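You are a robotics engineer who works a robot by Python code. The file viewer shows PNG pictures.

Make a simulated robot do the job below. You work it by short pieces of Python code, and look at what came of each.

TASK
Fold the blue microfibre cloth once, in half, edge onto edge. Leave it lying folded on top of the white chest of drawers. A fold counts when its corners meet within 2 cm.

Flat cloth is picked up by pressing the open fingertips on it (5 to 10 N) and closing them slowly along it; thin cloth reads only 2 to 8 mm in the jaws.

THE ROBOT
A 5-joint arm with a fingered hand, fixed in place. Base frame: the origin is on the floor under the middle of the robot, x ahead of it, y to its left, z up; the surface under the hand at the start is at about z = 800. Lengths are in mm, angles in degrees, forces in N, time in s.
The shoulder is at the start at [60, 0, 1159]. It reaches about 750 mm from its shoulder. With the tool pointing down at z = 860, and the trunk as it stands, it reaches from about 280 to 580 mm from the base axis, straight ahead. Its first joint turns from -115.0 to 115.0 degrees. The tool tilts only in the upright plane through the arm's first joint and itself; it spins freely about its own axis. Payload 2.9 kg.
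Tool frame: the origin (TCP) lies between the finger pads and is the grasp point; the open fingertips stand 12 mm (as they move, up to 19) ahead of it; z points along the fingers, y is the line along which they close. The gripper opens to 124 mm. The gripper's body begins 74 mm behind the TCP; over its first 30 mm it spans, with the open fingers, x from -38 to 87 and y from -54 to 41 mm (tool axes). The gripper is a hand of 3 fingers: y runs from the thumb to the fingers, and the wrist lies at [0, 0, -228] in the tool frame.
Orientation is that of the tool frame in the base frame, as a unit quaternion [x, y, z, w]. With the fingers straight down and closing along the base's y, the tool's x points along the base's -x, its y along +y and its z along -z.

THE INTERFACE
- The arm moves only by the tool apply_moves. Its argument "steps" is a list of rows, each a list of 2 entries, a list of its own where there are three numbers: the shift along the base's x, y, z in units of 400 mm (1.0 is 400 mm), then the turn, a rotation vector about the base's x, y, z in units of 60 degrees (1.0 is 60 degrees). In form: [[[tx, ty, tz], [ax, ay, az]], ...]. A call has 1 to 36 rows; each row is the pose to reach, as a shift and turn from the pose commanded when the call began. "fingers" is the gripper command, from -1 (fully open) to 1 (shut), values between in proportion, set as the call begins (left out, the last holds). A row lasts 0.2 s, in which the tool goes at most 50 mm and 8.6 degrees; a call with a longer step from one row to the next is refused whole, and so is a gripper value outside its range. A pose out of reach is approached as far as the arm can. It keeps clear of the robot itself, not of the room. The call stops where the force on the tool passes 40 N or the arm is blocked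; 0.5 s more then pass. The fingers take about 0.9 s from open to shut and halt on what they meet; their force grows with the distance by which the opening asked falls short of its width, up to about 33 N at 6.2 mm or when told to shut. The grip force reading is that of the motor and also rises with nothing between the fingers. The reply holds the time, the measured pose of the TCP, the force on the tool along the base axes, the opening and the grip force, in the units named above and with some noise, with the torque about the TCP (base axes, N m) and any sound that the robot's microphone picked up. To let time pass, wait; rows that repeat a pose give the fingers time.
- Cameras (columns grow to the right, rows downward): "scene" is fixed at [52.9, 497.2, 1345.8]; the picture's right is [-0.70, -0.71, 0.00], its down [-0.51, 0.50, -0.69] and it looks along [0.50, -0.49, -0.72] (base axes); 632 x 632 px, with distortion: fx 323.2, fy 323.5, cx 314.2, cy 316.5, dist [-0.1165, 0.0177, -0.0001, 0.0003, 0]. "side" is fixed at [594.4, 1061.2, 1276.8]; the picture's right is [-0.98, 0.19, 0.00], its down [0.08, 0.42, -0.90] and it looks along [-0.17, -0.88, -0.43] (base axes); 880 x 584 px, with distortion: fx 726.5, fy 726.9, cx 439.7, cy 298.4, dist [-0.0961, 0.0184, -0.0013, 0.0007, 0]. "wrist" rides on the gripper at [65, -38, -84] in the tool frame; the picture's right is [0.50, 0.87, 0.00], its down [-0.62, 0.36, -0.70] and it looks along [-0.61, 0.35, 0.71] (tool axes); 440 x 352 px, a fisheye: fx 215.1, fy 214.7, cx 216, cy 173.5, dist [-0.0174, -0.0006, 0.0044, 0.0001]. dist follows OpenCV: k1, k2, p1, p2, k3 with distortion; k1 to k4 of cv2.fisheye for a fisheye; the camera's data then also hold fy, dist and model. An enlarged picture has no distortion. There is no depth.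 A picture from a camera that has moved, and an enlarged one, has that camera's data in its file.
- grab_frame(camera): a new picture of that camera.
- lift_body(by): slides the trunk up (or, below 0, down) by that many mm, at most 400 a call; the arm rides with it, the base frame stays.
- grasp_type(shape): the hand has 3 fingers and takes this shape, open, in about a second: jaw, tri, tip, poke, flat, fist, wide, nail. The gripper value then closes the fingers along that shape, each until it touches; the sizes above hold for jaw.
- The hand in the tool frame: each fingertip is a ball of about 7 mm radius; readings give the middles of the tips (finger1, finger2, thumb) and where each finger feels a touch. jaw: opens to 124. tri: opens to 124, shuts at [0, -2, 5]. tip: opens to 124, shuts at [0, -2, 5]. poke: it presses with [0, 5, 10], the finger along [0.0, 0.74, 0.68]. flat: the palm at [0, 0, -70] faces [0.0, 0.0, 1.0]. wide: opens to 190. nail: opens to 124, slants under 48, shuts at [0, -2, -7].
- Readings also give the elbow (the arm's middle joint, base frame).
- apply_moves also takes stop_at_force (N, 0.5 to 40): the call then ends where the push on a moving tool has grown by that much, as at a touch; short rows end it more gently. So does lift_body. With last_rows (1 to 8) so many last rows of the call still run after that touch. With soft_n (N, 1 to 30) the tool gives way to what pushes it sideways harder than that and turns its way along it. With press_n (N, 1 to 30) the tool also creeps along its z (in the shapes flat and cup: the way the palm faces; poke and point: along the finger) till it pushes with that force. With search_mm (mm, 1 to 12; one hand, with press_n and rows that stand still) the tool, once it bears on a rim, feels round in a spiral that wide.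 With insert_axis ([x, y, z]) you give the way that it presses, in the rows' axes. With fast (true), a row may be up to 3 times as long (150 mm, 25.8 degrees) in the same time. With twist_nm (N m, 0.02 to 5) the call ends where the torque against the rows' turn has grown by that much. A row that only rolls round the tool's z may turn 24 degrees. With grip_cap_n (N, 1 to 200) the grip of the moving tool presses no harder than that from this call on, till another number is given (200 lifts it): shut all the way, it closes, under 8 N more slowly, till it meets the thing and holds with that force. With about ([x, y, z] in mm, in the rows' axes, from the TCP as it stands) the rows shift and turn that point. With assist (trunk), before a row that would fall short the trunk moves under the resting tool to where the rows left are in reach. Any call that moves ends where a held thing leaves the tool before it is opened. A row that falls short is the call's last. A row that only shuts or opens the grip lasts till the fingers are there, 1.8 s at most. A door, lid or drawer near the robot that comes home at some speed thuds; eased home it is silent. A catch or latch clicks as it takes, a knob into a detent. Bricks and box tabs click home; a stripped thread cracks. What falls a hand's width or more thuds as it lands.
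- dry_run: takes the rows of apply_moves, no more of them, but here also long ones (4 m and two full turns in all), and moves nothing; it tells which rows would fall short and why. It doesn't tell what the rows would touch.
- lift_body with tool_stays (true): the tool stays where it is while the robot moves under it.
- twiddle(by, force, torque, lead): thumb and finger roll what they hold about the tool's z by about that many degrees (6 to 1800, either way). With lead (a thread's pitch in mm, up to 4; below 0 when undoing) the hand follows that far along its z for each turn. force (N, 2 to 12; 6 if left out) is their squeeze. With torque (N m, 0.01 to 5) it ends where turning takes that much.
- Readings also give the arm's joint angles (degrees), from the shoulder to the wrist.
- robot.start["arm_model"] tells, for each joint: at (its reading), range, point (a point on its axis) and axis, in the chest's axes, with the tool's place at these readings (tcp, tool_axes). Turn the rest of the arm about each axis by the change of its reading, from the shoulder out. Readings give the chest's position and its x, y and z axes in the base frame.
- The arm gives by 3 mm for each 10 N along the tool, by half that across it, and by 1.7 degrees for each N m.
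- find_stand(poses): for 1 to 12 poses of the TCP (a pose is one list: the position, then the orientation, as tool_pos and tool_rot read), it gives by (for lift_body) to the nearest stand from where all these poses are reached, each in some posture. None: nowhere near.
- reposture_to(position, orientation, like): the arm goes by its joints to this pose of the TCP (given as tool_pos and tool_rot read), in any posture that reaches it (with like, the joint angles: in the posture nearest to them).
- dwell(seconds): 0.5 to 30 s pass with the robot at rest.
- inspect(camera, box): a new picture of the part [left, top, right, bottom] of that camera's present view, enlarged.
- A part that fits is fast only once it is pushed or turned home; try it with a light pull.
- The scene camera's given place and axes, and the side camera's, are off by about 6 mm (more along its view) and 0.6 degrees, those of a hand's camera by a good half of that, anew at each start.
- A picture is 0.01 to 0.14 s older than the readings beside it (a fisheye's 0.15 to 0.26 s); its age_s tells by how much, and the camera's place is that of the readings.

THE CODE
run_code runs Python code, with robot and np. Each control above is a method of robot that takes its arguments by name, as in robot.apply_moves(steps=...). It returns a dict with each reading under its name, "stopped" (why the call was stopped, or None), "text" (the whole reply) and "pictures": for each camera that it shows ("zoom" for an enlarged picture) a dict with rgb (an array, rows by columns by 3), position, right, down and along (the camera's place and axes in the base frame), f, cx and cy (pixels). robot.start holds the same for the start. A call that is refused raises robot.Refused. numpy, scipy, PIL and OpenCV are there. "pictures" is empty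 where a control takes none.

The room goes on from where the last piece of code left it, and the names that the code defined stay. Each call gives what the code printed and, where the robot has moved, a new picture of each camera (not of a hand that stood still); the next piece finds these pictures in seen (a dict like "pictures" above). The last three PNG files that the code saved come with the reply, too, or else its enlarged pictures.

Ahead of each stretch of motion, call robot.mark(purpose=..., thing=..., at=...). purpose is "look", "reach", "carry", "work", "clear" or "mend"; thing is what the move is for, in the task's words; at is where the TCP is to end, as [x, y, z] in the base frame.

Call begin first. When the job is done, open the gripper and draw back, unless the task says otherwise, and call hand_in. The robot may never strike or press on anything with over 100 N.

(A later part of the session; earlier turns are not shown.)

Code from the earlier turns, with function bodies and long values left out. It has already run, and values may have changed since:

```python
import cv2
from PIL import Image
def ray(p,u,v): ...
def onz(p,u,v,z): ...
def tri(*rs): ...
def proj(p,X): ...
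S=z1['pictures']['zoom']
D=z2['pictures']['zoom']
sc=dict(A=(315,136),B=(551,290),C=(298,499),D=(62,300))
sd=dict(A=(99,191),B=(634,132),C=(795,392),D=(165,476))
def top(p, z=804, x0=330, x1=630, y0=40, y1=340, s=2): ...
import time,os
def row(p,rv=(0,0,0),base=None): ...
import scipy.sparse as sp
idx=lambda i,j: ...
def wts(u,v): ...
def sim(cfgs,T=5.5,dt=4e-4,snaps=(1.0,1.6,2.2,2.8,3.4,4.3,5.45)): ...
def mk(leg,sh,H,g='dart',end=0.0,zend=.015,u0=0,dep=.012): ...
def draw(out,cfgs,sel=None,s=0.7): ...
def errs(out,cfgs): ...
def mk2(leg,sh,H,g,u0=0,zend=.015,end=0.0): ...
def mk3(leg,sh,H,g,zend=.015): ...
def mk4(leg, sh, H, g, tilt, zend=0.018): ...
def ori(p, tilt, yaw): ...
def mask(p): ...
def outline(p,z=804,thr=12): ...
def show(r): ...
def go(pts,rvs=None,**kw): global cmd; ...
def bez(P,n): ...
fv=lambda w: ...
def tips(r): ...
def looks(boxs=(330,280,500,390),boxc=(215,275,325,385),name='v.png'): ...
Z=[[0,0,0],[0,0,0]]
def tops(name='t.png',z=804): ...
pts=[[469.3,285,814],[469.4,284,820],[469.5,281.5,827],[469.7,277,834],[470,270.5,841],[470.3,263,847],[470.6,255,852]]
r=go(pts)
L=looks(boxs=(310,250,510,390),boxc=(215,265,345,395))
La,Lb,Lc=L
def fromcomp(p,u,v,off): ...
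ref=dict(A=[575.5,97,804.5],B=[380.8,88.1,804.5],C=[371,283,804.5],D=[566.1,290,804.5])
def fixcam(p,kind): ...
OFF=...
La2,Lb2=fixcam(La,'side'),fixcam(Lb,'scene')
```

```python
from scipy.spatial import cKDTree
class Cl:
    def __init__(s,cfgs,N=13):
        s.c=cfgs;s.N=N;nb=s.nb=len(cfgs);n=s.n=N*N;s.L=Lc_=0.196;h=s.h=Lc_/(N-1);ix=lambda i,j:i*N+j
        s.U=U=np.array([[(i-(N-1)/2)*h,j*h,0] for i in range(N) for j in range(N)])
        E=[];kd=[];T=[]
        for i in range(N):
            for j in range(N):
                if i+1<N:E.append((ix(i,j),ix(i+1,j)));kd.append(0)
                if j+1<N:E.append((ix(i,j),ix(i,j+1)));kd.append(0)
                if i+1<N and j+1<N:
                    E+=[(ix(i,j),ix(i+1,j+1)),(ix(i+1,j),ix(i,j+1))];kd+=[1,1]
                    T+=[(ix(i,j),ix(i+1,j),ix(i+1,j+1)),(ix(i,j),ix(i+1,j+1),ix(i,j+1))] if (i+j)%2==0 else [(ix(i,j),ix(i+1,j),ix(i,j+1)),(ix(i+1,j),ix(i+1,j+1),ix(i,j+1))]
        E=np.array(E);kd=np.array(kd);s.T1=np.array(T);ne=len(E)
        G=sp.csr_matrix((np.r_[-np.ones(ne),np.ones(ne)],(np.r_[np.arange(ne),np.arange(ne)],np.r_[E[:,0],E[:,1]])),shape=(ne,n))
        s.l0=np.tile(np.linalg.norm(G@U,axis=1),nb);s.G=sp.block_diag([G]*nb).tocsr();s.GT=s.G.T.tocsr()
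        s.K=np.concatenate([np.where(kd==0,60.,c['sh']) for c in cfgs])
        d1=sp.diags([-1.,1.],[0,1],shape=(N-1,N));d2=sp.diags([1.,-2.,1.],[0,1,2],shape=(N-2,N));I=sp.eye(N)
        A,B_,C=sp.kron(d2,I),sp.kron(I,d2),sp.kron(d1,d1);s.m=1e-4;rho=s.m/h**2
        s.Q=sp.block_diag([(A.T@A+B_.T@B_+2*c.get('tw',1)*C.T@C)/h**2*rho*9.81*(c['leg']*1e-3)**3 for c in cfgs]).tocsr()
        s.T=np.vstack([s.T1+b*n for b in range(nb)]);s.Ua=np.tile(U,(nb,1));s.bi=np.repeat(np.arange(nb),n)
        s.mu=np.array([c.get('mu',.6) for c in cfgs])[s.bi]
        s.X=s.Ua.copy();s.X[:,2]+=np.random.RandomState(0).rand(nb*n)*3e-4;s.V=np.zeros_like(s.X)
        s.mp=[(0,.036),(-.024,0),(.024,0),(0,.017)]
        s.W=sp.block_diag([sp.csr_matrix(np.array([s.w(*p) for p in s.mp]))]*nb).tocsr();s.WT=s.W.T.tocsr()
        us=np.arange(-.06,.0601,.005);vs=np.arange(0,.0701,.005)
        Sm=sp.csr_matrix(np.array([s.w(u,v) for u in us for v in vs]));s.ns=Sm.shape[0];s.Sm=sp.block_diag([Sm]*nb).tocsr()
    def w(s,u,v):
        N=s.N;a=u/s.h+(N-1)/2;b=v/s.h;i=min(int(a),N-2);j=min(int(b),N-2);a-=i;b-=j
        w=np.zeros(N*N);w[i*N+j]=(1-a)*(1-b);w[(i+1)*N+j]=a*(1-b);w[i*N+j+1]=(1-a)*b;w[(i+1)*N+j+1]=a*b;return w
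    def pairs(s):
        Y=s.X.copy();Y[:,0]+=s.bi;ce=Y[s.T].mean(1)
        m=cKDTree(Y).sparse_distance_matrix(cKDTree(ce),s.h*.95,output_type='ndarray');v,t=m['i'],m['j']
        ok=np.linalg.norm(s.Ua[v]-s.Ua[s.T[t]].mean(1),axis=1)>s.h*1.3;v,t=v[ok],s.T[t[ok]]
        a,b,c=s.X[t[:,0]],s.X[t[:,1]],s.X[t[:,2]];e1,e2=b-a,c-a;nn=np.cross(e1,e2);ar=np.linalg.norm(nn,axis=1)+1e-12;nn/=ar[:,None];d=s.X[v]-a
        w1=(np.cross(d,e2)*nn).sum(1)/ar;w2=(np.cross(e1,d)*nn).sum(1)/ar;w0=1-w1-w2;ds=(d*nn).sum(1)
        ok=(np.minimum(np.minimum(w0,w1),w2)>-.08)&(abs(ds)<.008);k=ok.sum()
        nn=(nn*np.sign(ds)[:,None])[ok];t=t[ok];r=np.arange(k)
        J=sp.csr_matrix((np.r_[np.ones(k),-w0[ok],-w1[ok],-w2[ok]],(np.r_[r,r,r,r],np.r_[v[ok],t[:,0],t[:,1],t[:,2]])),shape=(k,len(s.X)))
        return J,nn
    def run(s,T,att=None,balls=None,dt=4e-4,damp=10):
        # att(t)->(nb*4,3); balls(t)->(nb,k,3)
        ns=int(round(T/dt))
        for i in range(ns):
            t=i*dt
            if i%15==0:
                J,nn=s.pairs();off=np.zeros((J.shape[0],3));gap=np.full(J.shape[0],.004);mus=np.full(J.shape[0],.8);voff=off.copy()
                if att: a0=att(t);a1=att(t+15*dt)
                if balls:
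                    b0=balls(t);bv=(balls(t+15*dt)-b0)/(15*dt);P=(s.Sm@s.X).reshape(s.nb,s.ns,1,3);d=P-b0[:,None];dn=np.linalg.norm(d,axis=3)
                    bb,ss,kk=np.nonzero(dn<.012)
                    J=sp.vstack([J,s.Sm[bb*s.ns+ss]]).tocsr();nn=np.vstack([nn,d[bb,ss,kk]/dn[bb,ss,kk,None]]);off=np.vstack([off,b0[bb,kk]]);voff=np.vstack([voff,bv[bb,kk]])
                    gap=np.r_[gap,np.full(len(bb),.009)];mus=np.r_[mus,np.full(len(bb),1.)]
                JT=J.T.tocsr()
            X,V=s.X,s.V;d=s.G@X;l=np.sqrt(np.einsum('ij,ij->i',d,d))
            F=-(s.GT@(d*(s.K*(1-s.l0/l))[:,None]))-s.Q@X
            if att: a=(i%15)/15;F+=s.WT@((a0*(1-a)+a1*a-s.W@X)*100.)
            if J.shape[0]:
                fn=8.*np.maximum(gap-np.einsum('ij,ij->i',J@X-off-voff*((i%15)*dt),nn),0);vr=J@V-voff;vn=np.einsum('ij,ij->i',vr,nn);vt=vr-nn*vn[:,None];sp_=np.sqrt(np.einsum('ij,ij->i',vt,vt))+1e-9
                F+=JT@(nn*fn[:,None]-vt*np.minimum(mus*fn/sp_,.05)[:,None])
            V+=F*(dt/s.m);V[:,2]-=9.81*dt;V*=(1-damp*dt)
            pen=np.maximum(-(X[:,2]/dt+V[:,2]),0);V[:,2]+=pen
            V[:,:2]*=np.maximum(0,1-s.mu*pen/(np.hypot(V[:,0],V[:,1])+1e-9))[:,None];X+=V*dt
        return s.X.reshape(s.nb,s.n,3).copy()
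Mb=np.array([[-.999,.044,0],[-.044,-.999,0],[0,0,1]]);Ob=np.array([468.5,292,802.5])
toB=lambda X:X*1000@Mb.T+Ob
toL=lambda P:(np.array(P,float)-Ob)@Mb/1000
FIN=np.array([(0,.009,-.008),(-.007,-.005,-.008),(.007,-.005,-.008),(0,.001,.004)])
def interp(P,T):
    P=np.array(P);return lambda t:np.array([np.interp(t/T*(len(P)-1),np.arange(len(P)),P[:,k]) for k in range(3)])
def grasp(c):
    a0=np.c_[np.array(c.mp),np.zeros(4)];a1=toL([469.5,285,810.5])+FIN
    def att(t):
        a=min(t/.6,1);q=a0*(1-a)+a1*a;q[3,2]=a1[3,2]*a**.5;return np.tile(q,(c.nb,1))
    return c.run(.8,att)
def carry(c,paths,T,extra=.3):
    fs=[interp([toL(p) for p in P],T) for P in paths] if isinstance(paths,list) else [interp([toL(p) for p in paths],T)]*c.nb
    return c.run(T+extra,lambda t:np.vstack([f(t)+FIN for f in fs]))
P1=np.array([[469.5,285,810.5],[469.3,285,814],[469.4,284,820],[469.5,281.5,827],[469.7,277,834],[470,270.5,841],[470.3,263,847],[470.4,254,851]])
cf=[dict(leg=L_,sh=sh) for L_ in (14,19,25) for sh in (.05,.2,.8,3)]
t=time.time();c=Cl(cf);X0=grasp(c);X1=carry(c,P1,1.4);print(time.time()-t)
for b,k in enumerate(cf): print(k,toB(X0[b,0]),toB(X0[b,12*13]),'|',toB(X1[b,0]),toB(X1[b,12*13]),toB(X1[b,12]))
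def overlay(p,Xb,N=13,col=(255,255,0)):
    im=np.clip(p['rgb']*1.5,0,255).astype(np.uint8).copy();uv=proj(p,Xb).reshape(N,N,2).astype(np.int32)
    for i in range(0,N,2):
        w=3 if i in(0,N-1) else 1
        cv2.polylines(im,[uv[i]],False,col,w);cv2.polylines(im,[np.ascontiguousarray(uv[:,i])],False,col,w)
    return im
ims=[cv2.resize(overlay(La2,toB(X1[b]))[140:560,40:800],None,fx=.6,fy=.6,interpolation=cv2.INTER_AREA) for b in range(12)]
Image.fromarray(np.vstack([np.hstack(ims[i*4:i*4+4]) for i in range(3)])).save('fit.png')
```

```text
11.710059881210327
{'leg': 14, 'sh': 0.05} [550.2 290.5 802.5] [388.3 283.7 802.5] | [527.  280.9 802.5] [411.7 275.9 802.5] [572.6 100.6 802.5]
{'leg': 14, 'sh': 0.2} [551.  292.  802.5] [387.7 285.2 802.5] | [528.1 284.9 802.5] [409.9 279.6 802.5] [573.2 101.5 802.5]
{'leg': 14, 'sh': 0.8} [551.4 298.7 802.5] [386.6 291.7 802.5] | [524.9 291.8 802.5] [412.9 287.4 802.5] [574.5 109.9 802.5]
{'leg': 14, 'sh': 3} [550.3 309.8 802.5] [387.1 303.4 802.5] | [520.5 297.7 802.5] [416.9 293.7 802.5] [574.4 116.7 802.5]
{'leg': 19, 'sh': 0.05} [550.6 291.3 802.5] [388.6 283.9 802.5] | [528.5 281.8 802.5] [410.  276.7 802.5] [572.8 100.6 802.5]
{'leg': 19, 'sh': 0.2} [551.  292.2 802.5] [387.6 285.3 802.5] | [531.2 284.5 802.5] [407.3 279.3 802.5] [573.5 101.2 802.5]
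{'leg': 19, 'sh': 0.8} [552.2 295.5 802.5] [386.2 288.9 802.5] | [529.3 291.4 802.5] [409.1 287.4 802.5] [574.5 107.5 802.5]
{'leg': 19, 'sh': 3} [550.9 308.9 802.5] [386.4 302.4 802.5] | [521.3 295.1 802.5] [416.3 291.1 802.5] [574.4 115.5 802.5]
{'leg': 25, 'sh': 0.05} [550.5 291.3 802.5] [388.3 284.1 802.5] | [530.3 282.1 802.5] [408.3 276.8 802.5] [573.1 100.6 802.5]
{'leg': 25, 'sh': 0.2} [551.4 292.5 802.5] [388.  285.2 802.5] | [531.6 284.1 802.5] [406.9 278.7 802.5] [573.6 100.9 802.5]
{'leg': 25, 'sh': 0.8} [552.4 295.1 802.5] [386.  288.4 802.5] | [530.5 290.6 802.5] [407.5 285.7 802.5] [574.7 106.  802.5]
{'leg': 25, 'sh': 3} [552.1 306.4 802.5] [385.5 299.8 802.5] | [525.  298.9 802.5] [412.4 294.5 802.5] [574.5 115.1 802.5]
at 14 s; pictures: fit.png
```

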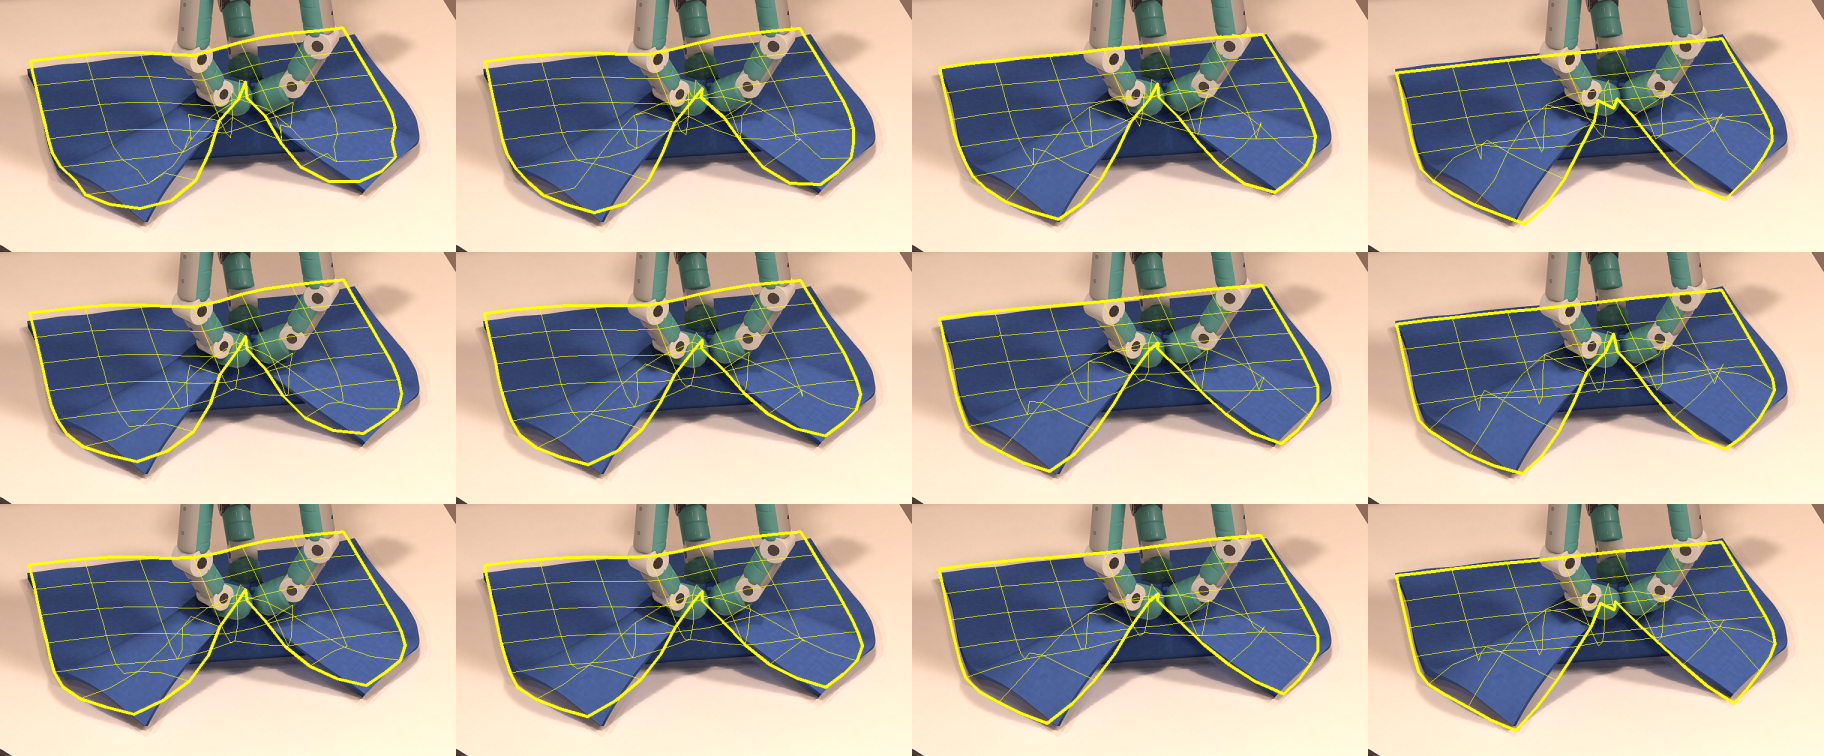

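```python
def arc(H,ye,ze,n=16,st=(470.4,254,851)):
    y0,z0=st[1],st[2];P=[np.array(st,float)]
    for t in np.arange(1,n+1)/n:
        ctrl=np.array([[y0,z0],[y0-40,H],[ye+25,H],[ye,ze]]);b=np.array([(1-t)**3,3*t*(1-t)**2,3*t*t*(1-t),t**3])@ctrl
        P.append([470.4+(254-b[0])*.044,b[0],b[1]])
    return np.array(P)
def ballpos(p,r):
    o=[]
    for dx,dy in ((0,1),(-.866,-.5),(.866,-.5)):
        for k in range(3): o.append(p+np.array([dx*(r+.008*k),dy*(r+.008*k),-.001+.006*k]))
    return np.array(o)
def release(c,paths,T,r1=.022,topen=.3,extra=.6):
    fs=[interp([toL(p) for p in P],T) for P in paths]
    r1=np.broadcast_to(r1,len(fs))
    return c.run(T+extra,None,lambda t:np.array([ballpos(f(t),.011+(r-.011)*min(1,t/topen)) for f,r in zip(fs,r1)]))
def draw2(c,snaps,names,s=.8):
    N=c.N;rows=[]
    for b in range(c.nb):
        ims=[]
        for Xs in snaps:
            Xs=Xs[b]*1000;im=np.full((150,270,3),255,np.uint8)
            for f in sorted(c.T1.tolist(),key=lambda f:Xs[f,2].mean()):
                q=Xs[f];n=np.cross(q[1]-q[0],q[2]-q[0]);n/=np.linalg.norm(n)+1e-9
                col=(np.array([60,90,220]) if n[2]>0 else np.array([230,120,50]))*(.45+.55*abs(n[2]))
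                cv2.fillPoly(im,[np.stack([90+q[:,0]*s,195-q[:,1]*s],1).astype(np.int32)],tuple(map(int,col)))
            Gd=Xs.reshape(N,N,3)
            cv2.polylines(im,[np.stack([90+Gd[:,0,0]*s,195-Gd[:,0,1]*s],1).astype(np.int32)],False,(0,160,0),2)
            for i,cl in ((0,(200,0,0)),(N//2,(0,0,0))):
                cv2.polylines(im,[np.stack([260-Gd[i,:,2]*s,195-Gd[i,:,1]*s],1).astype(np.int32)],False,cl,1)
            ims.append(im)
        cv2.putText(ims[0],names[b],(2,12),0,.42,(0,0,0));rows.append(np.hstack(ims))
    return rows
def report(c,X,names):
    N=c.N
    for b in range(c.nb):
        g=X[b].reshape(N,N,3)*1000;print(names[b],g[0,0]-g[0,-1],g[N//2,0]-g[N//2,-1],g[-1,0]-g[-1,-1],'bottom y',toB(X[b,N*(N//2)+N-1])[1].round(0))
cf=[];paths=[];names=[]
for L_ in (14,18,23):
    for H,ye,ze in ((850,115,828),(880,115,828),(915,115,828),(880,122,845)):
        cf.append(dict(leg=L_,sh=1.6));paths.append(arc(H,ye,ze));names.append(f'L{L_} H{H} y{ye} z{ze}')
t=time.time();c=Cl(cf);grasp(c);carry(c,P1,1.0,0.1)
Xa=carry(c,[p[:9] for p in paths],1.0,0);Xb=carry(c,[p[8:] for p in paths],1.0)
Xc=release(c,[[p[-1],p[-1]+[0,-8,2],p[-1]+[0,-25,8],p[-1]+[0,-40,25],p[-1]+[0,-45,60]] for p in paths],1.2);print(time.time()-t)
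report(c,Xc,names)
rows=draw2(c,[Xa,Xb,Xc],names);Image.fromarray(np.hstack([np.vstack(rows[:6]),np.vstack(rows[6:])])).save('sim5.png');_=robot.inspect(camera='side',box=[310,250,510,390])
```

```text
55.14424204826355
L14 H850 y115 z828 [ -0.3 -32.7   8. ] [ -0.4 -32.7   8. ] [ -0.5 -32.6   8. ] bottom y 107.0
L14 H880 y115 z828 [ -0.3 -32.7   8. ] [ -0.3 -32.7   8. ] [ -0.3 -32.6   8. ] bottom y 108.0
L14 H915 y115 z828 [ -0.1 -32.6   8. ] [ -0.3 -32.7   8. ] [ -0.5 -32.6   8. ] bottom y 109.0
L14 H880 y122 z845 [ -0.2 -32.7   8. ] [ -0.2 -32.7   8. ] [ -0.2 -32.7   8. ] bottom y 109.0
L18 H850 y115 z828 [  0.  -32.6   8. ] [ -0.1 -32.7   8. ] [ -0.2 -32.6   8. ] bottom y 107.0
L18 H880 y115 z828 [  0.1 -32.7   8. ] [ -0.  -32.7   8. ] [ -0.1 -32.6   8. ] bottom y 108.0
L18 H915 y115 z828 [  0.1 -32.6   8. ] [ -0.1 -32.7   8. ] [ -0.2 -32.6   8. ] bottom y 108.0
L18 H880 y122 z845 [ -0.1 -32.6   8. ] [ -0.1 -32.7   8. ] [ -0.1 -32.6   8. ] bottom y 108.0
L23 H850 y115 z828 [-0.  31.8 -0. ] [-0.  31.9  0. ] [-0.1 31.8 -0. ] bottom y 107.0
L23 H880 y115 z828 [ 0.2 31.9 -0. ] [ 0.1 31.9 -0. ] [ 0.1 31.9  0. ] bottom y 108.0
L23 H915 y115 z828 [-0.1 31.8 -0. ] [-0.1 31.9  0. ] [-0.1 31.9  0. ] bottom y 108.0
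L23 H880 y122 z845 [ -0.1 -32.7   8. ] [ -0.2 -32.7   8. ] [ -0.2 -32.7   8. ] bottom y 108.0
at 14 s; pictures: sim5.png
```

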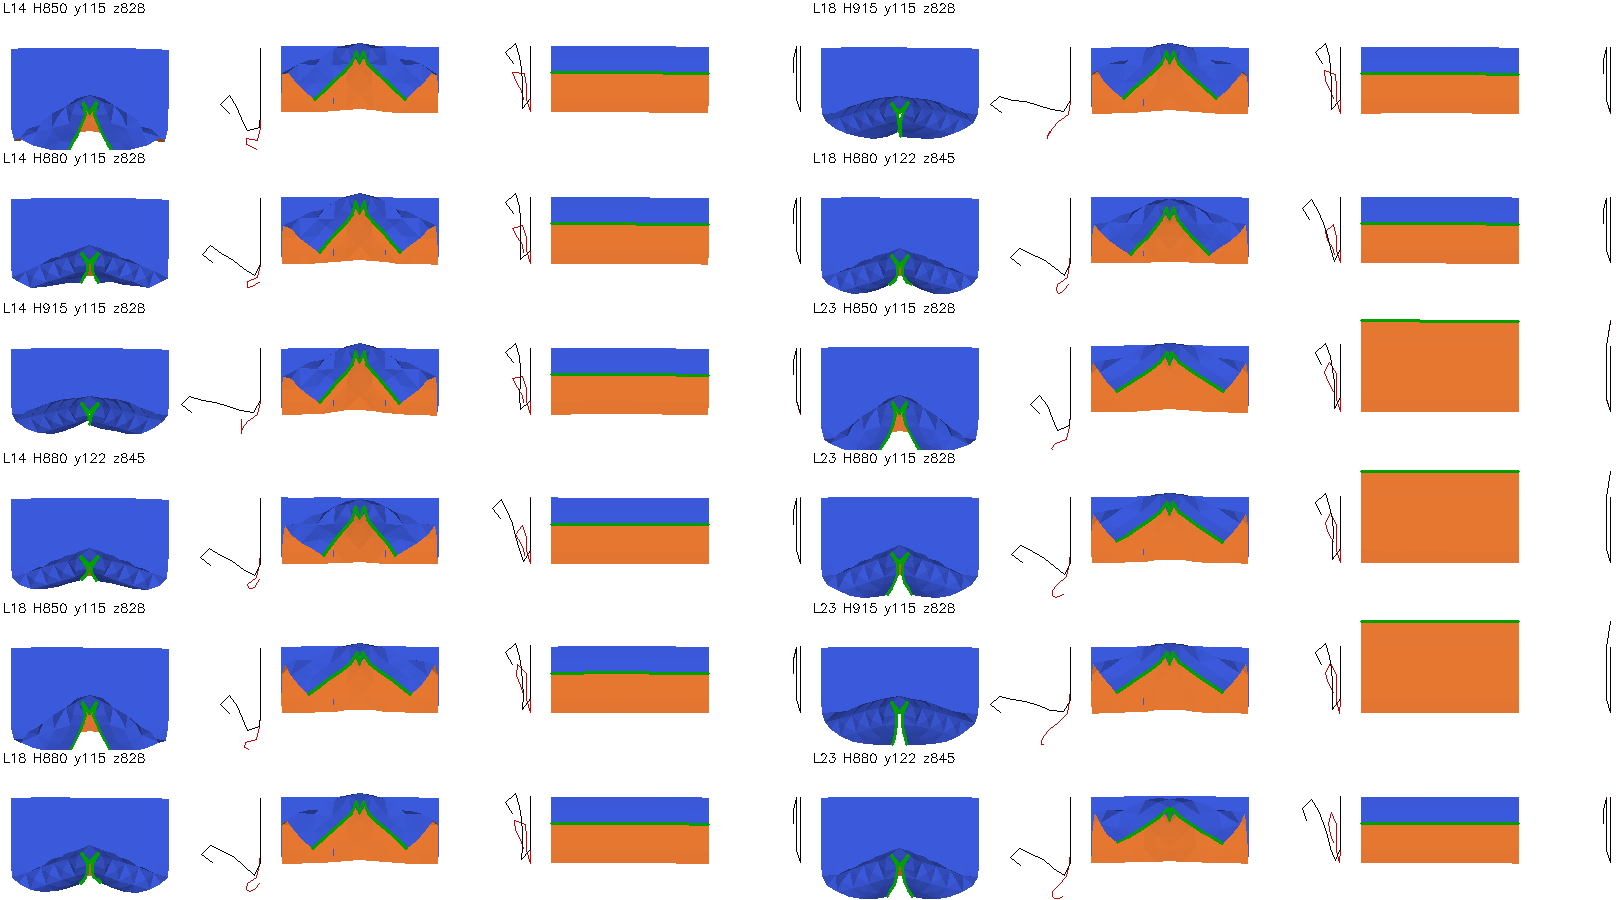

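```python
P2=np.array([[470.4+(254-y)*.044,y,z] for y,z in ((254,851),(246,857),(236,862),(224,865),(212,866),(200,865),(189,862),(179,858),(171,853),(165,849))])
r=go(P2[1:])
L=looks(boxs=(310,240,510,380),boxc=(225,260,355,390))
```

```text
{'stopped': None, 'time_s': 16.2, 'tool_pos': [474.5, 164.8, 847.9], 'tool_rot': [-0.022, 1.0, -0.001, 0.0], 'contact_force': [0.1, 0.7, -0.6], 'moment': [0.02, -0.03, 0.02], 'grip_width': 19.0, 'grip_force': 33.0, 'fingertips': [[7.0, 4.1, 1.4], [-7.0, 4.2, 0.5], [-0.7, -9.3, 1.2]]}
at 16 s; pictures: scene, wrist, side, v.png
```

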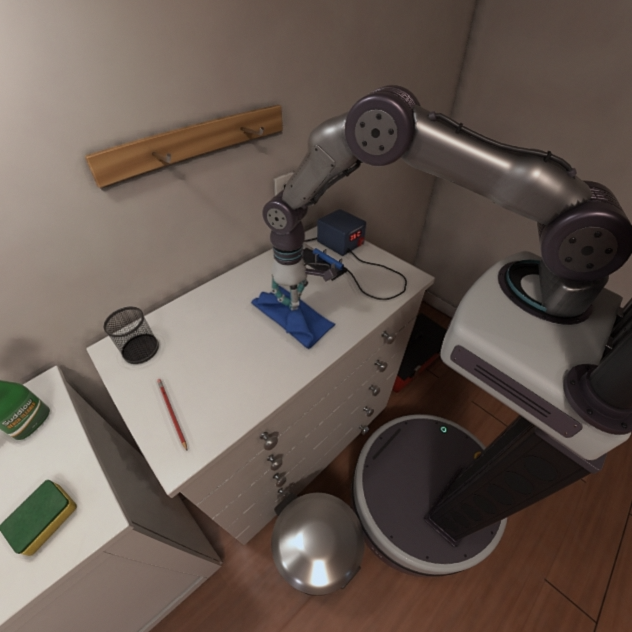

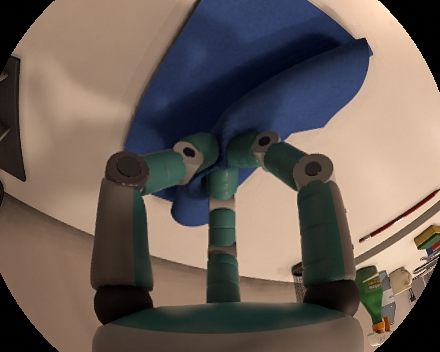

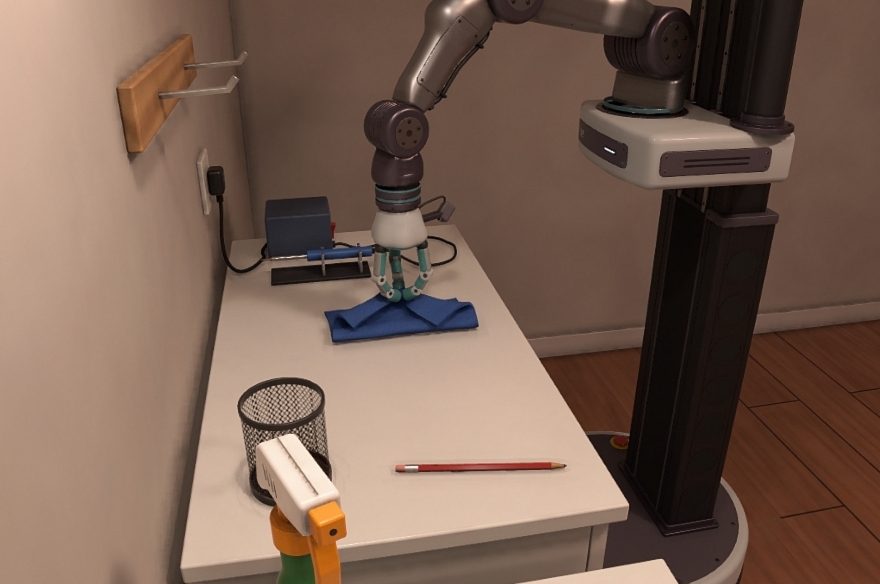

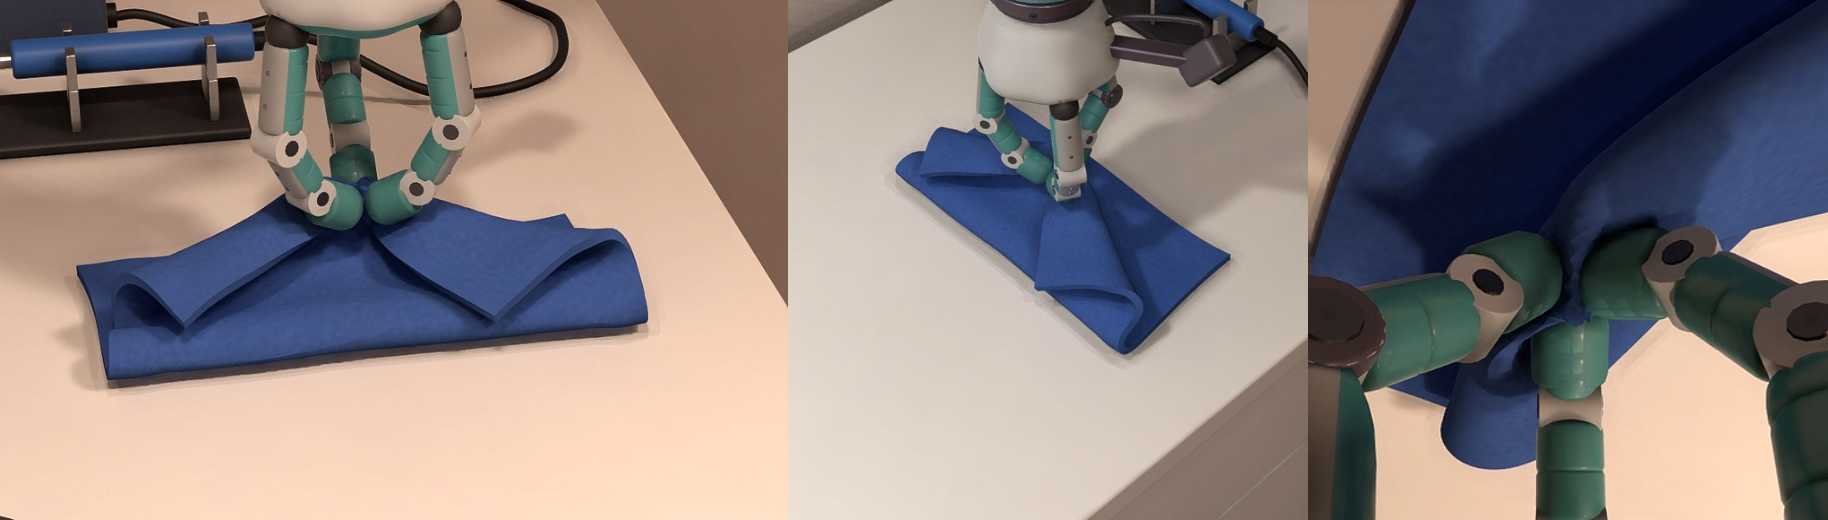

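```python
za=fixcam(robot.inspect(camera='side',box=[318,265,488,365])['pictures']['zoom'],'side')
zb=fixcam(robot.inspect(camera='scene',box=[243,262,343,362])['pictures']['zoom'],'scene')
zc=robot.inspect(camera='scene',box=[285,305,340,360])['pictures']['zoom']
```

```text
at 17 s; pictures: 058_zoom.png, 059_zoom.png, 060_zoom.png
```

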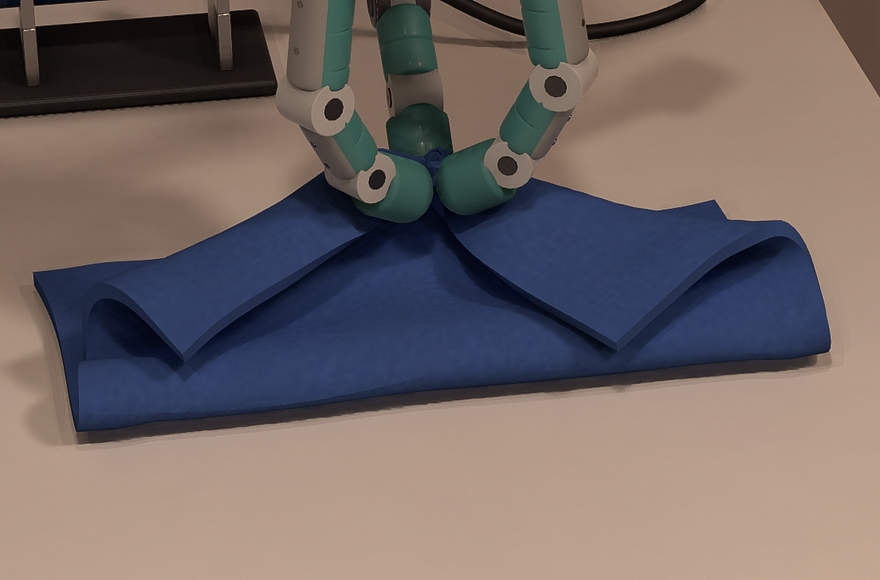

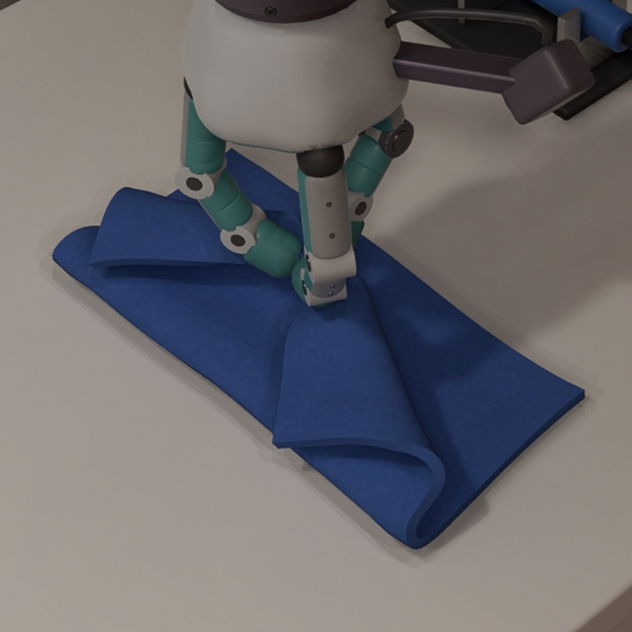

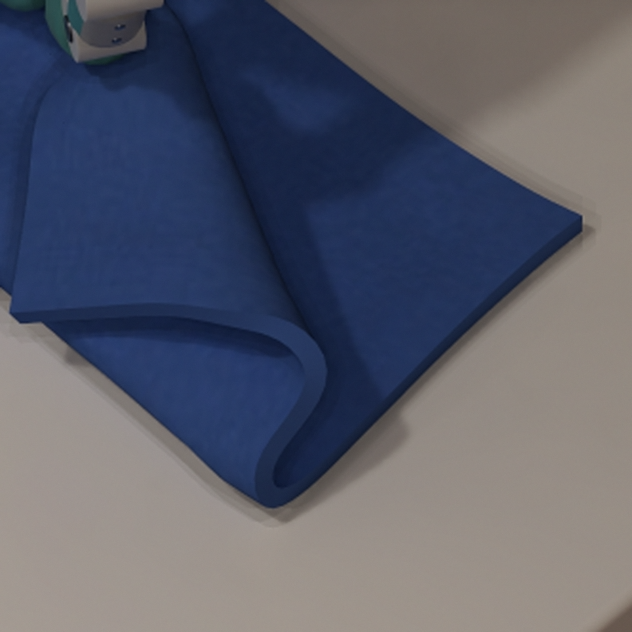

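```python
for k,a,b in (('D',(184,358),(91,264)),('C',(615,346),(274,442)),('B',(715,200),(584,391)),('A',(33,272),(231,149)),('foldnear',(829,345),(414,542)),('foldfar',(79,405),(54,257))):
    print(k,tri(ray(za,*a),ray(zb,*b)))
class QQ:
    def __init__(s,c):
        N=c.N;d1=sp.diags([-1.,1.],[0,1],shape=(N-1,N));d2=sp.diags([1.,-2.,1.],[0,1,2],shape=(N-2,N));I=sp.eye(N)
        A=sp.vstack([sp.kron(d2,I),sp.kron(I,d2)]);C=sp.kron(d1,d1);s.h=c.h;rho=c.m/c.h**2
        Bs=[rho*9.81*(k['leg']*1e-3)**3/c.h**2 for k in c.c];s.n1=A.shape[0]*c.nb
        s.D=sp.vstack([sp.block_diag([A]*c.nb),sp.block_diag([C]*c.nb)]).tocsr();s.DT=s.D.T.tocsr()
        s.k=np.r_[np.repeat(Bs,A.shape[0]),np.repeat([2*b*k.get('tw',1) for b,k in zip(Bs,c.c)],C.shape[0])]
        s.ang=np.repeat([k.get('ang',0) for k in c.c],A.shape[0]);s.i=0;s.w=s.k.copy()
    def __matmul__(s,X):
        d=s.D@X
        if s.i%10==0:
            q=np.sqrt(np.einsum('ij,ij->i',d[:s.n1],d[:s.n1]))/s.h;th=2*np.arcsin(np.clip(q/2,1e-4,.97))
            s.w[:s.n1]=s.k[:s.n1]*(1+s.ang*(th/np.sin(th)-1))
        s.i+=1
        return s.DT@(d*s.w[:,None])
def newcl(cf,N=13):
    c=Cl(cf,N);c.Q=QQ(c);return c
cf=[dict(leg=L_,sh=1.6,ang=0) for L_ in (14,17,20,24)]+[dict(leg=L_,sh=1.6,ang=1) for L_ in (11,13,15,18)]
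t=time.time();c=newcl(cf);grasp(c);carry(c,P1,1.0,0.1);X2=carry(c,P2,1.4);print(time.time()-t)
for b,k in enumerate(cf): print(k,toB(X2[b,0]),toB(X2[b,12*13]),toB(X2[b,12*13+12]),toB(X2[b,12*13:13*13])[4:8,1:].ravel())
def ov2(X,nb,N=13):
    ims=[np.vstack([cv2.resize(overlay(za,toB(X[b]),N)[120:470],(440,175),interpolation=cv2.INTER_AREA),cv2.resize(overlay(zb,toB(X[b]),N)[130:580],(440,313),interpolation=cv2.INTER_AREA)]) for b in range(nb)]
    return np.vstack([np.hstack(ims[i*4:i*4+4]) for i in range(nb//4)])
Image.fromarray(ov2(X2,8)).save('fit.png');_=robot.inspect(camera='side',box=[310,250,510,390])
```

```text
D (array([540.2, 208.1, 822.8]), [0.5, 0.5])
C (array([428.6, 215.3, 818.7]), [0.6, 0.6])
B (array([378.3, 111.8, 806.7]), [0.6, 0.6])
A (array([574.5, 113.2, 803. ]), [0.8, 0.8])
foldnear (array([368.7, 205.9, 808.4]), [1.0, 1.0])
foldfar (array([566.9, 207.6, 810.2]), [1.1, 1.1])
16.512275218963623
{'leg': 14, 'sh': 1.6, 'ang': 0} [519.2 217.  802.5] [425.1 213.  802.5] [378.4 105.9 802.5] [172.7 811.  188.  806.4 203.8 802.5 187.5 802.5]
{'leg': 17, 'sh': 1.6, 'ang': 0} [521.9 215.8 802.5] [422.8 211.9 802.5] [378.7 105.5 802.5] [172.  810.4 187.6 806.5 203.3 802.5 187.  802.5]
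{'leg': 20, 'sh': 1.6, 'ang': 0} [523.2 215.3 802.5] [421.6 211.2 802.5] [378.4 105.7 802.5] [172.1 809.7 187.8 806.4 203.6 802.5 187.3 802.5]
{'leg': 24, 'sh': 1.6, 'ang': 0} [493.2 226.3 802.9] [449.8 224.1 802.8] [378.7 104.  802.5] [208.  828.4 201.3 820.1 201.7 804.9 185.6 802.5]
{'leg': 11, 'sh': 1.6, 'ang': 1} [518.  217.6 802.5] [426.9 214.3 802.7] [378.2 106.8 802.5] [174.1 812.2 188.9 806.4 204.7 802.5 188.4 802.5]
{'leg': 13, 'sh': 1.6, 'ang': 1} [519.3 217.  802.5] [425.5 213.3 802.5] [378.4 106.1 802.5] [173.1 811.6 188.3 806.4 203.9 802.5 187.7 802.5]
{'leg': 15, 'sh': 1.6, 'ang': 1} [519.6 214.9 802.9] [425.1 210.8 802.8] [378.6 105.  802.5] [172.  811.6 187.2 806.4 202.8 802.5 186.6 802.5]
{'leg': 18, 'sh': 1.6, 'ang': 1} [524.8 214.3 802.5] [420.  210.  802.5] [378.8 104.7 802.5] [171.  809.6 186.8 806.5 202.3 802.5 186.3 802.5]
at 17 s; pictures: fit.png
```

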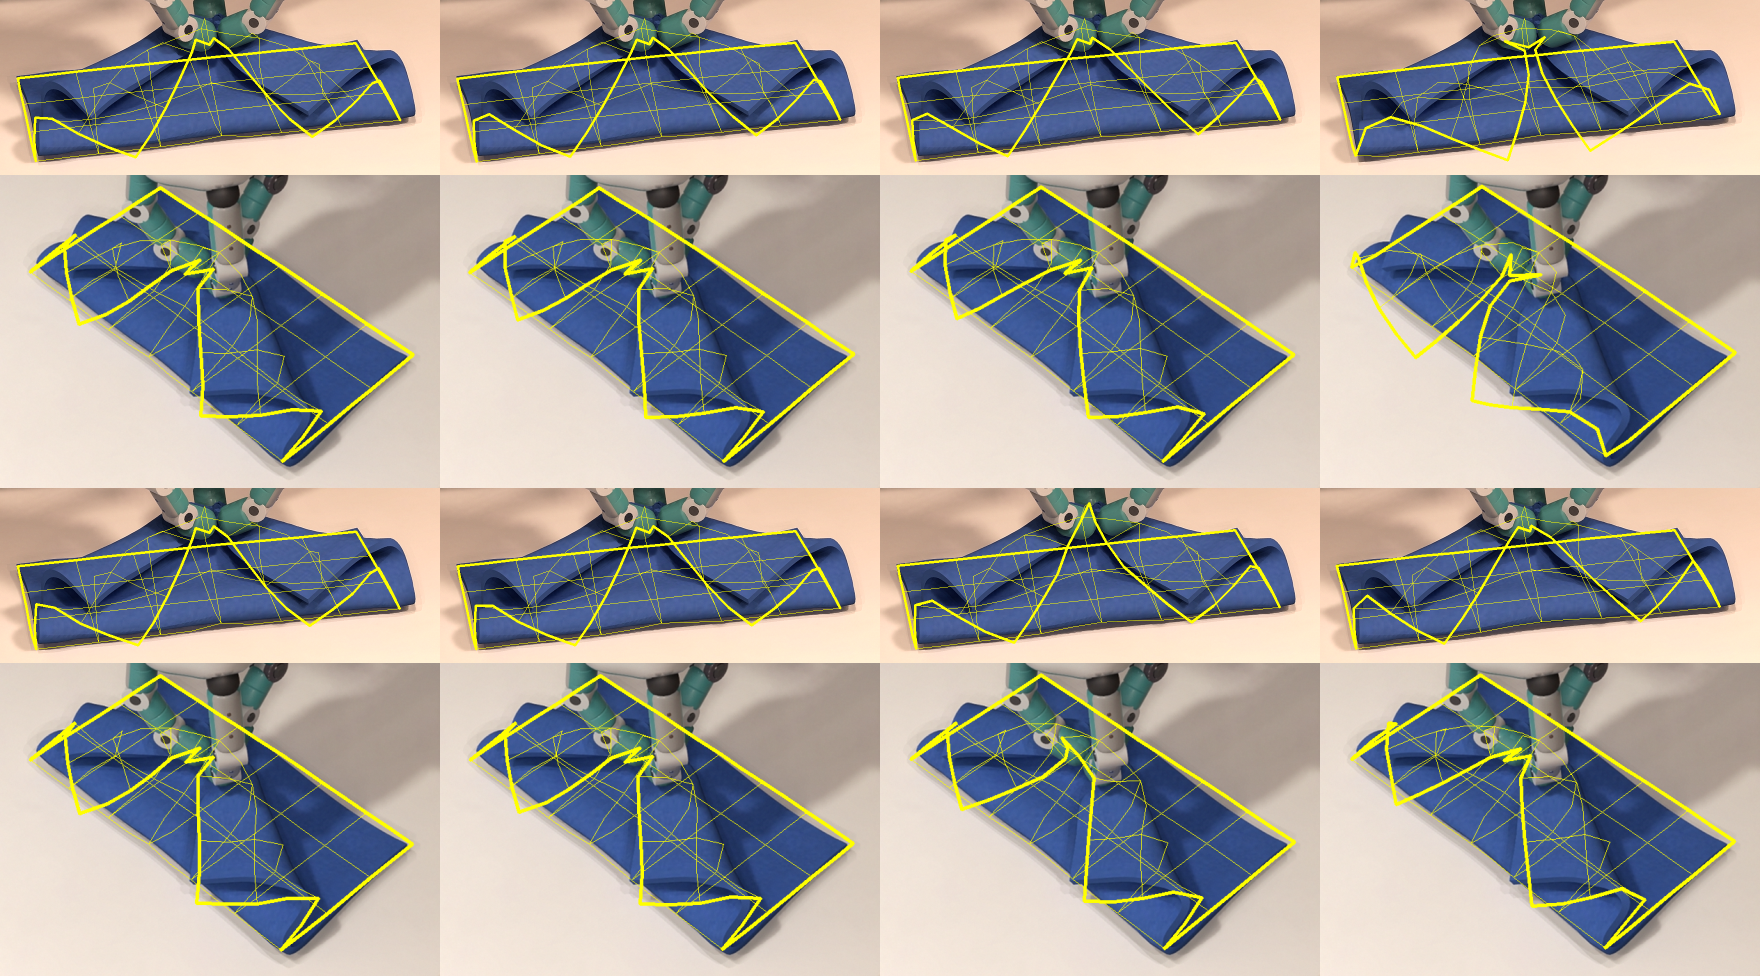

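```python
def newcl(cf,N=13):
    c=Cl(cf,N);c.m=1e-4*(13/N)**2;c.Q=QQ(c);k=13/N
    base=c.run
    c.run=lambda T,att=None,balls=None,damp=10:Cl.run(c,T,att,balls,dt=4e-4*k,damp=damp)
    return c
def pairs(s):
    Y=s.X.copy();Y[:,0]+=s.bi;ce=Y[s.T].mean(1)
    m=cKDTree(Y).sparse_distance_matrix(cKDTree(ce),s.h*.95,output_type='ndarray');v,t=m['i'],m['j']
    if not hasattr(s,'Uc'): s.Uc=s.Ua[s.T].mean(1)
    ok=np.linalg.norm(s.Ua[v]-s.Uc[t],axis=1)>s.h*1.3;v,t=v[ok],s.T[t[ok]]
    a,b,c=s.X[t[:,0]],s.X[t[:,1]],s.X[t[:,2]];e1,e2=b-a,c-a;nn=np.cross(e1,e2);ar=np.linalg.norm(nn,axis=1)+1e-12;nn/=ar[:,None];d=s.X[v]-a
    w1=(np.cross(d,e2)*nn).sum(1)/ar;w2=(np.cross(e1,d)*nn).sum(1)/ar;w0=1-w1-w2;ds=(d*nn).sum(1)
    ok=(np.minimum(np.minimum(w0,w1),w2)>-.08)&(abs(ds)<.008);k=ok.sum()
    nn=(nn*np.sign(ds)[:,None])[ok];t=t[ok];r=np.arange(k)
    return sp.csr_matrix((np.r_[np.ones(k),-w0[ok],-w1[ok],-w2[ok]],(np.r_[r,r,r,r],np.r_[v[ok],t[:,0],t[:,1],t[:,2]])),shape=(k,len(s.X))),nn
Cl.pairs=pairs
Ob=np.array([468.5,295,802.5])
cf=[dict(leg=L_,sh=1.8,ang=a,tw=tw) for a,Ls_ in ((0,(15,20)),(1,(13,17))) for L_ in Ls_ for tw in (1,.2)]
t=time.time();c17=newcl(cf,17);grasp(c17);carry(c17,P1,1.0,0.1);X17=carry(c17,P2,1.4);print(time.time()-t)
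for b,k in enumerate(cf): print(k,toB(X17[b,0]),toB(X17[b,16*17]),toB(X17[b,-1]),toB(X17[b,16*17:])[4:11,1:].ravel())
Image.fromarray(ov2(X17,8,17)).save('fit.png');_=robot.inspect(camera='side',box=[310,250,510,390])
```

```text
29.811968088150024
{'leg': 15, 'sh': 1.8, 'ang': 0, 'tw': 1} [522.2 217.  803.1] [422.2 212.8 803.1] [378.7 104.3 802.5] [181.3 815.2 170.5 815.  178.5 806.5 190.6 806.5 202.1 802.5 189.9 802.5
 177.7 802.5]
{'leg': 15, 'sh': 1.8, 'ang': 0, 'tw': 0.2} [507.5 224.1 802.5] [436.2 221.1 802.5] [378.7 104.8 802.5] [196.4 813.1 189.3 818.2 181.5 813.6 191.1 806.5 202.6 802.5 190.4 802.5
 178.2 802.5]
{'leg': 20, 'sh': 1.8, 'ang': 0, 'tw': 1} [528.7 213.2 802.9] [416.1 208.5 803. ] [378.8 103.  802.5] [175.3 816.3 165.8 810.3 177.2 806.5 189.3 806.5 200.9 802.9 188.7 802.5
 176.5 802.5]
{'leg': 20, 'sh': 1.8, 'ang': 0, 'tw': 0.2} [516.8 220.1 802.5] [427.8 216.6 802.5] [378.8 103.9 802.5] [189.4 817.2 180.1 820.1 178.5 809.5 190.3 806.4 201.7 802.5 189.6 802.5
 177.3 802.5]
{'leg': 13, 'sh': 1.8, 'ang': 1, 'tw': 1} [514.5 221.7 802.5] [429.4 218.1 802.5] [378.7 104.7 802.5] [190.6 816.1 181.6 819.8 179.3 809.5 191.  806.5 202.5 802.5 190.3 802.5
 178.1 802.5]
{'leg': 13, 'sh': 1.8, 'ang': 1, 'tw': 0.2} [504.  226.3 802.5] [439.3 223.4 802.5] [378.7 105.  802.5] [199.4 813.6 192.9 819.6 184.6 818.1 192.6 810.  202.7 803.5 190.6 802.5
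 178.4 802.5]
{'leg': 17, 'sh': 1.8, 'ang': 1, 'tw': 1} [526.2 216.6 805.1] [417.7 211.9 805.7] [378.8 103.8 802.5] [177.8 817.5 167.8 812.6 178.  806.5 189.5 810.4 200.9 806.5 189.5 802.5
 177.2 802.5]
{'leg': 17, 'sh': 1.8, 'ang': 1, 'tw': 0.2} [508.5 225.4 802.5] [435.1 222.2 802.5] [378.8 104.3 802.5] [196.8 816.6 189.1 821.3 182.  816.  191.9 809.5 202.  803.  190.  802.5
 177.7 802.5]
at 17 s; pictures: fit.png
```

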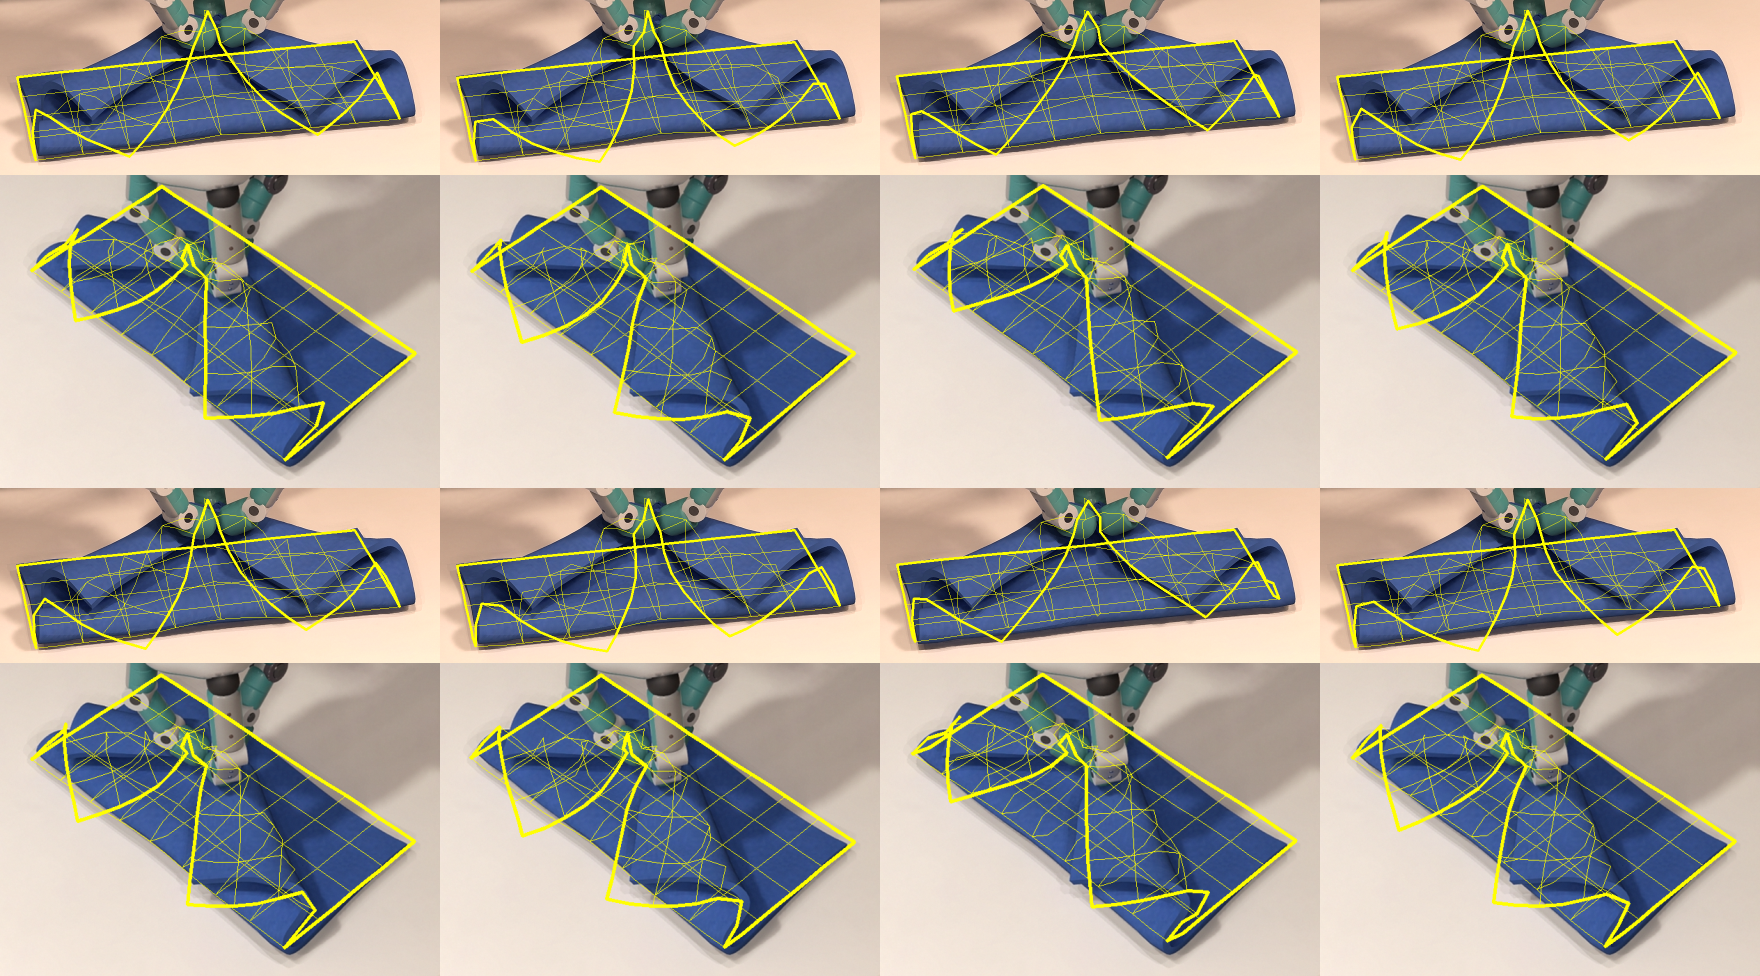

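```python
cf=[dict(leg=L_,sh=1.8,ang=a,tw=tw,mu=1.0) for a,L_,tw in ((0,20,3),(0,24,1),(0,24,2.5),(0,28,1),(1,17,3),(1,20,1),(1,20,2.5),(1,23,1))]
t=time.time();c15=newcl(cf,15);grasp(c15);carry(c15,P1,1.0,0.1);X15=carry(c15,P2,1.4);print(time.time()-t)
for b,k in enumerate(cf): print(k,toB(X15[b,0]),toB(X15[b,14*15]),toB(X15[b,-1]),toB(X15[b,14*15:])[3:10,1:].ravel())
Image.fromarray(ov2(X15,8,15)).save('fit.png');_=robot.inspect(camera='side',box=[310,250,510,390])
```

```text
20.728023767471313
{'leg': 20, 'sh': 1.8, 'ang': 0, 'tw': 3, 'mu': 1.0} [535.7 203.1 807.3] [410.  197.8 807.3] [379.  100.8 802.5] [167.9 818.5 158.1 809.4 171.5 806.5 185.3 806.5 198.6 802.5 184.7 802.5
 170.7 802.5]
{'leg': 24, 'sh': 1.8, 'ang': 0, 'tw': 1, 'mu': 1.0} [531.8 207.5 805.7] [413.3 203.1 806.5] [379.2 100.  802.5] [175.4 821.5 163.1 818.7 170.6 807.4 184.4 806.4 197.7 802.6 183.8 802.5
 169.9 802.5]
{'leg': 24, 'sh': 1.8, 'ang': 0, 'tw': 2.5, 'mu': 1.0} [542.4 204.2 832.2] [403.  197.9 832.5] [379.   99.4 802.5] [162.4 828.2 158.8 815.3 170.1 807.5 183.9 806.5 197.2 802.5 183.3 802.5
 169.3 802.5]
{'leg': 28, 'sh': 1.8, 'ang': 0, 'tw': 1, 'mu': 1.0} [522.6 216.8 866.4] [421.6 212.  866.9] [379.2  98.8 802.5] [187.9 856.3 188.5 844.7 194.5 832.8 199.7 820.  196.  806.6 182.7 802.5
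 168.7 802.5]
{'leg': 17, 'sh': 1.8, 'ang': 1, 'tw': 3, 'mu': 1.0} [532.6 205.8 806.7] [412.5 200.4 806.6] [379.1 100.8 802.5] [172.  820.4 160.7 813.9 172.1 806.3 185.9 808.1 198.5 802.7 184.7 802.5
 170.7 802.5]
{'leg': 20, 'sh': 1.8, 'ang': 1, 'tw': 1, 'mu': 1.0} [524.9 211.6 804.8] [419.8 206.8 804.6] [379.3 100.6 802.5] [186.5 826.6 175.2 827.4 174.4 814.6 187.9 811.5 198.3 802.5 184.5 802.5
 170.5 802.5]
{'leg': 20, 'sh': 1.8, 'ang': 1, 'tw': 2.5, 'mu': 1.0} [536.8 203.5 810.4] [408.7 198.4 810.7] [379.1 100.7 802.5] [167.2 820.8 159.1 810.1 172.3 806.4 185.1 811.6 197.8 806.4 184.6 802.5
 170.6 802.5]
{'leg': 23, 'sh': 1.8, 'ang': 1, 'tw': 1, 'mu': 1.0} [519.6 222.4 819.1] [424.2 218.4 819.6] [379.2 100.3 802.5] [200.  845.4 192.3 842.4 194.1 830.8 200.5 818.6 197.9 804.9 184.2 802.5
 170.2 802.5]
at 17 s; pictures: fit.png
```

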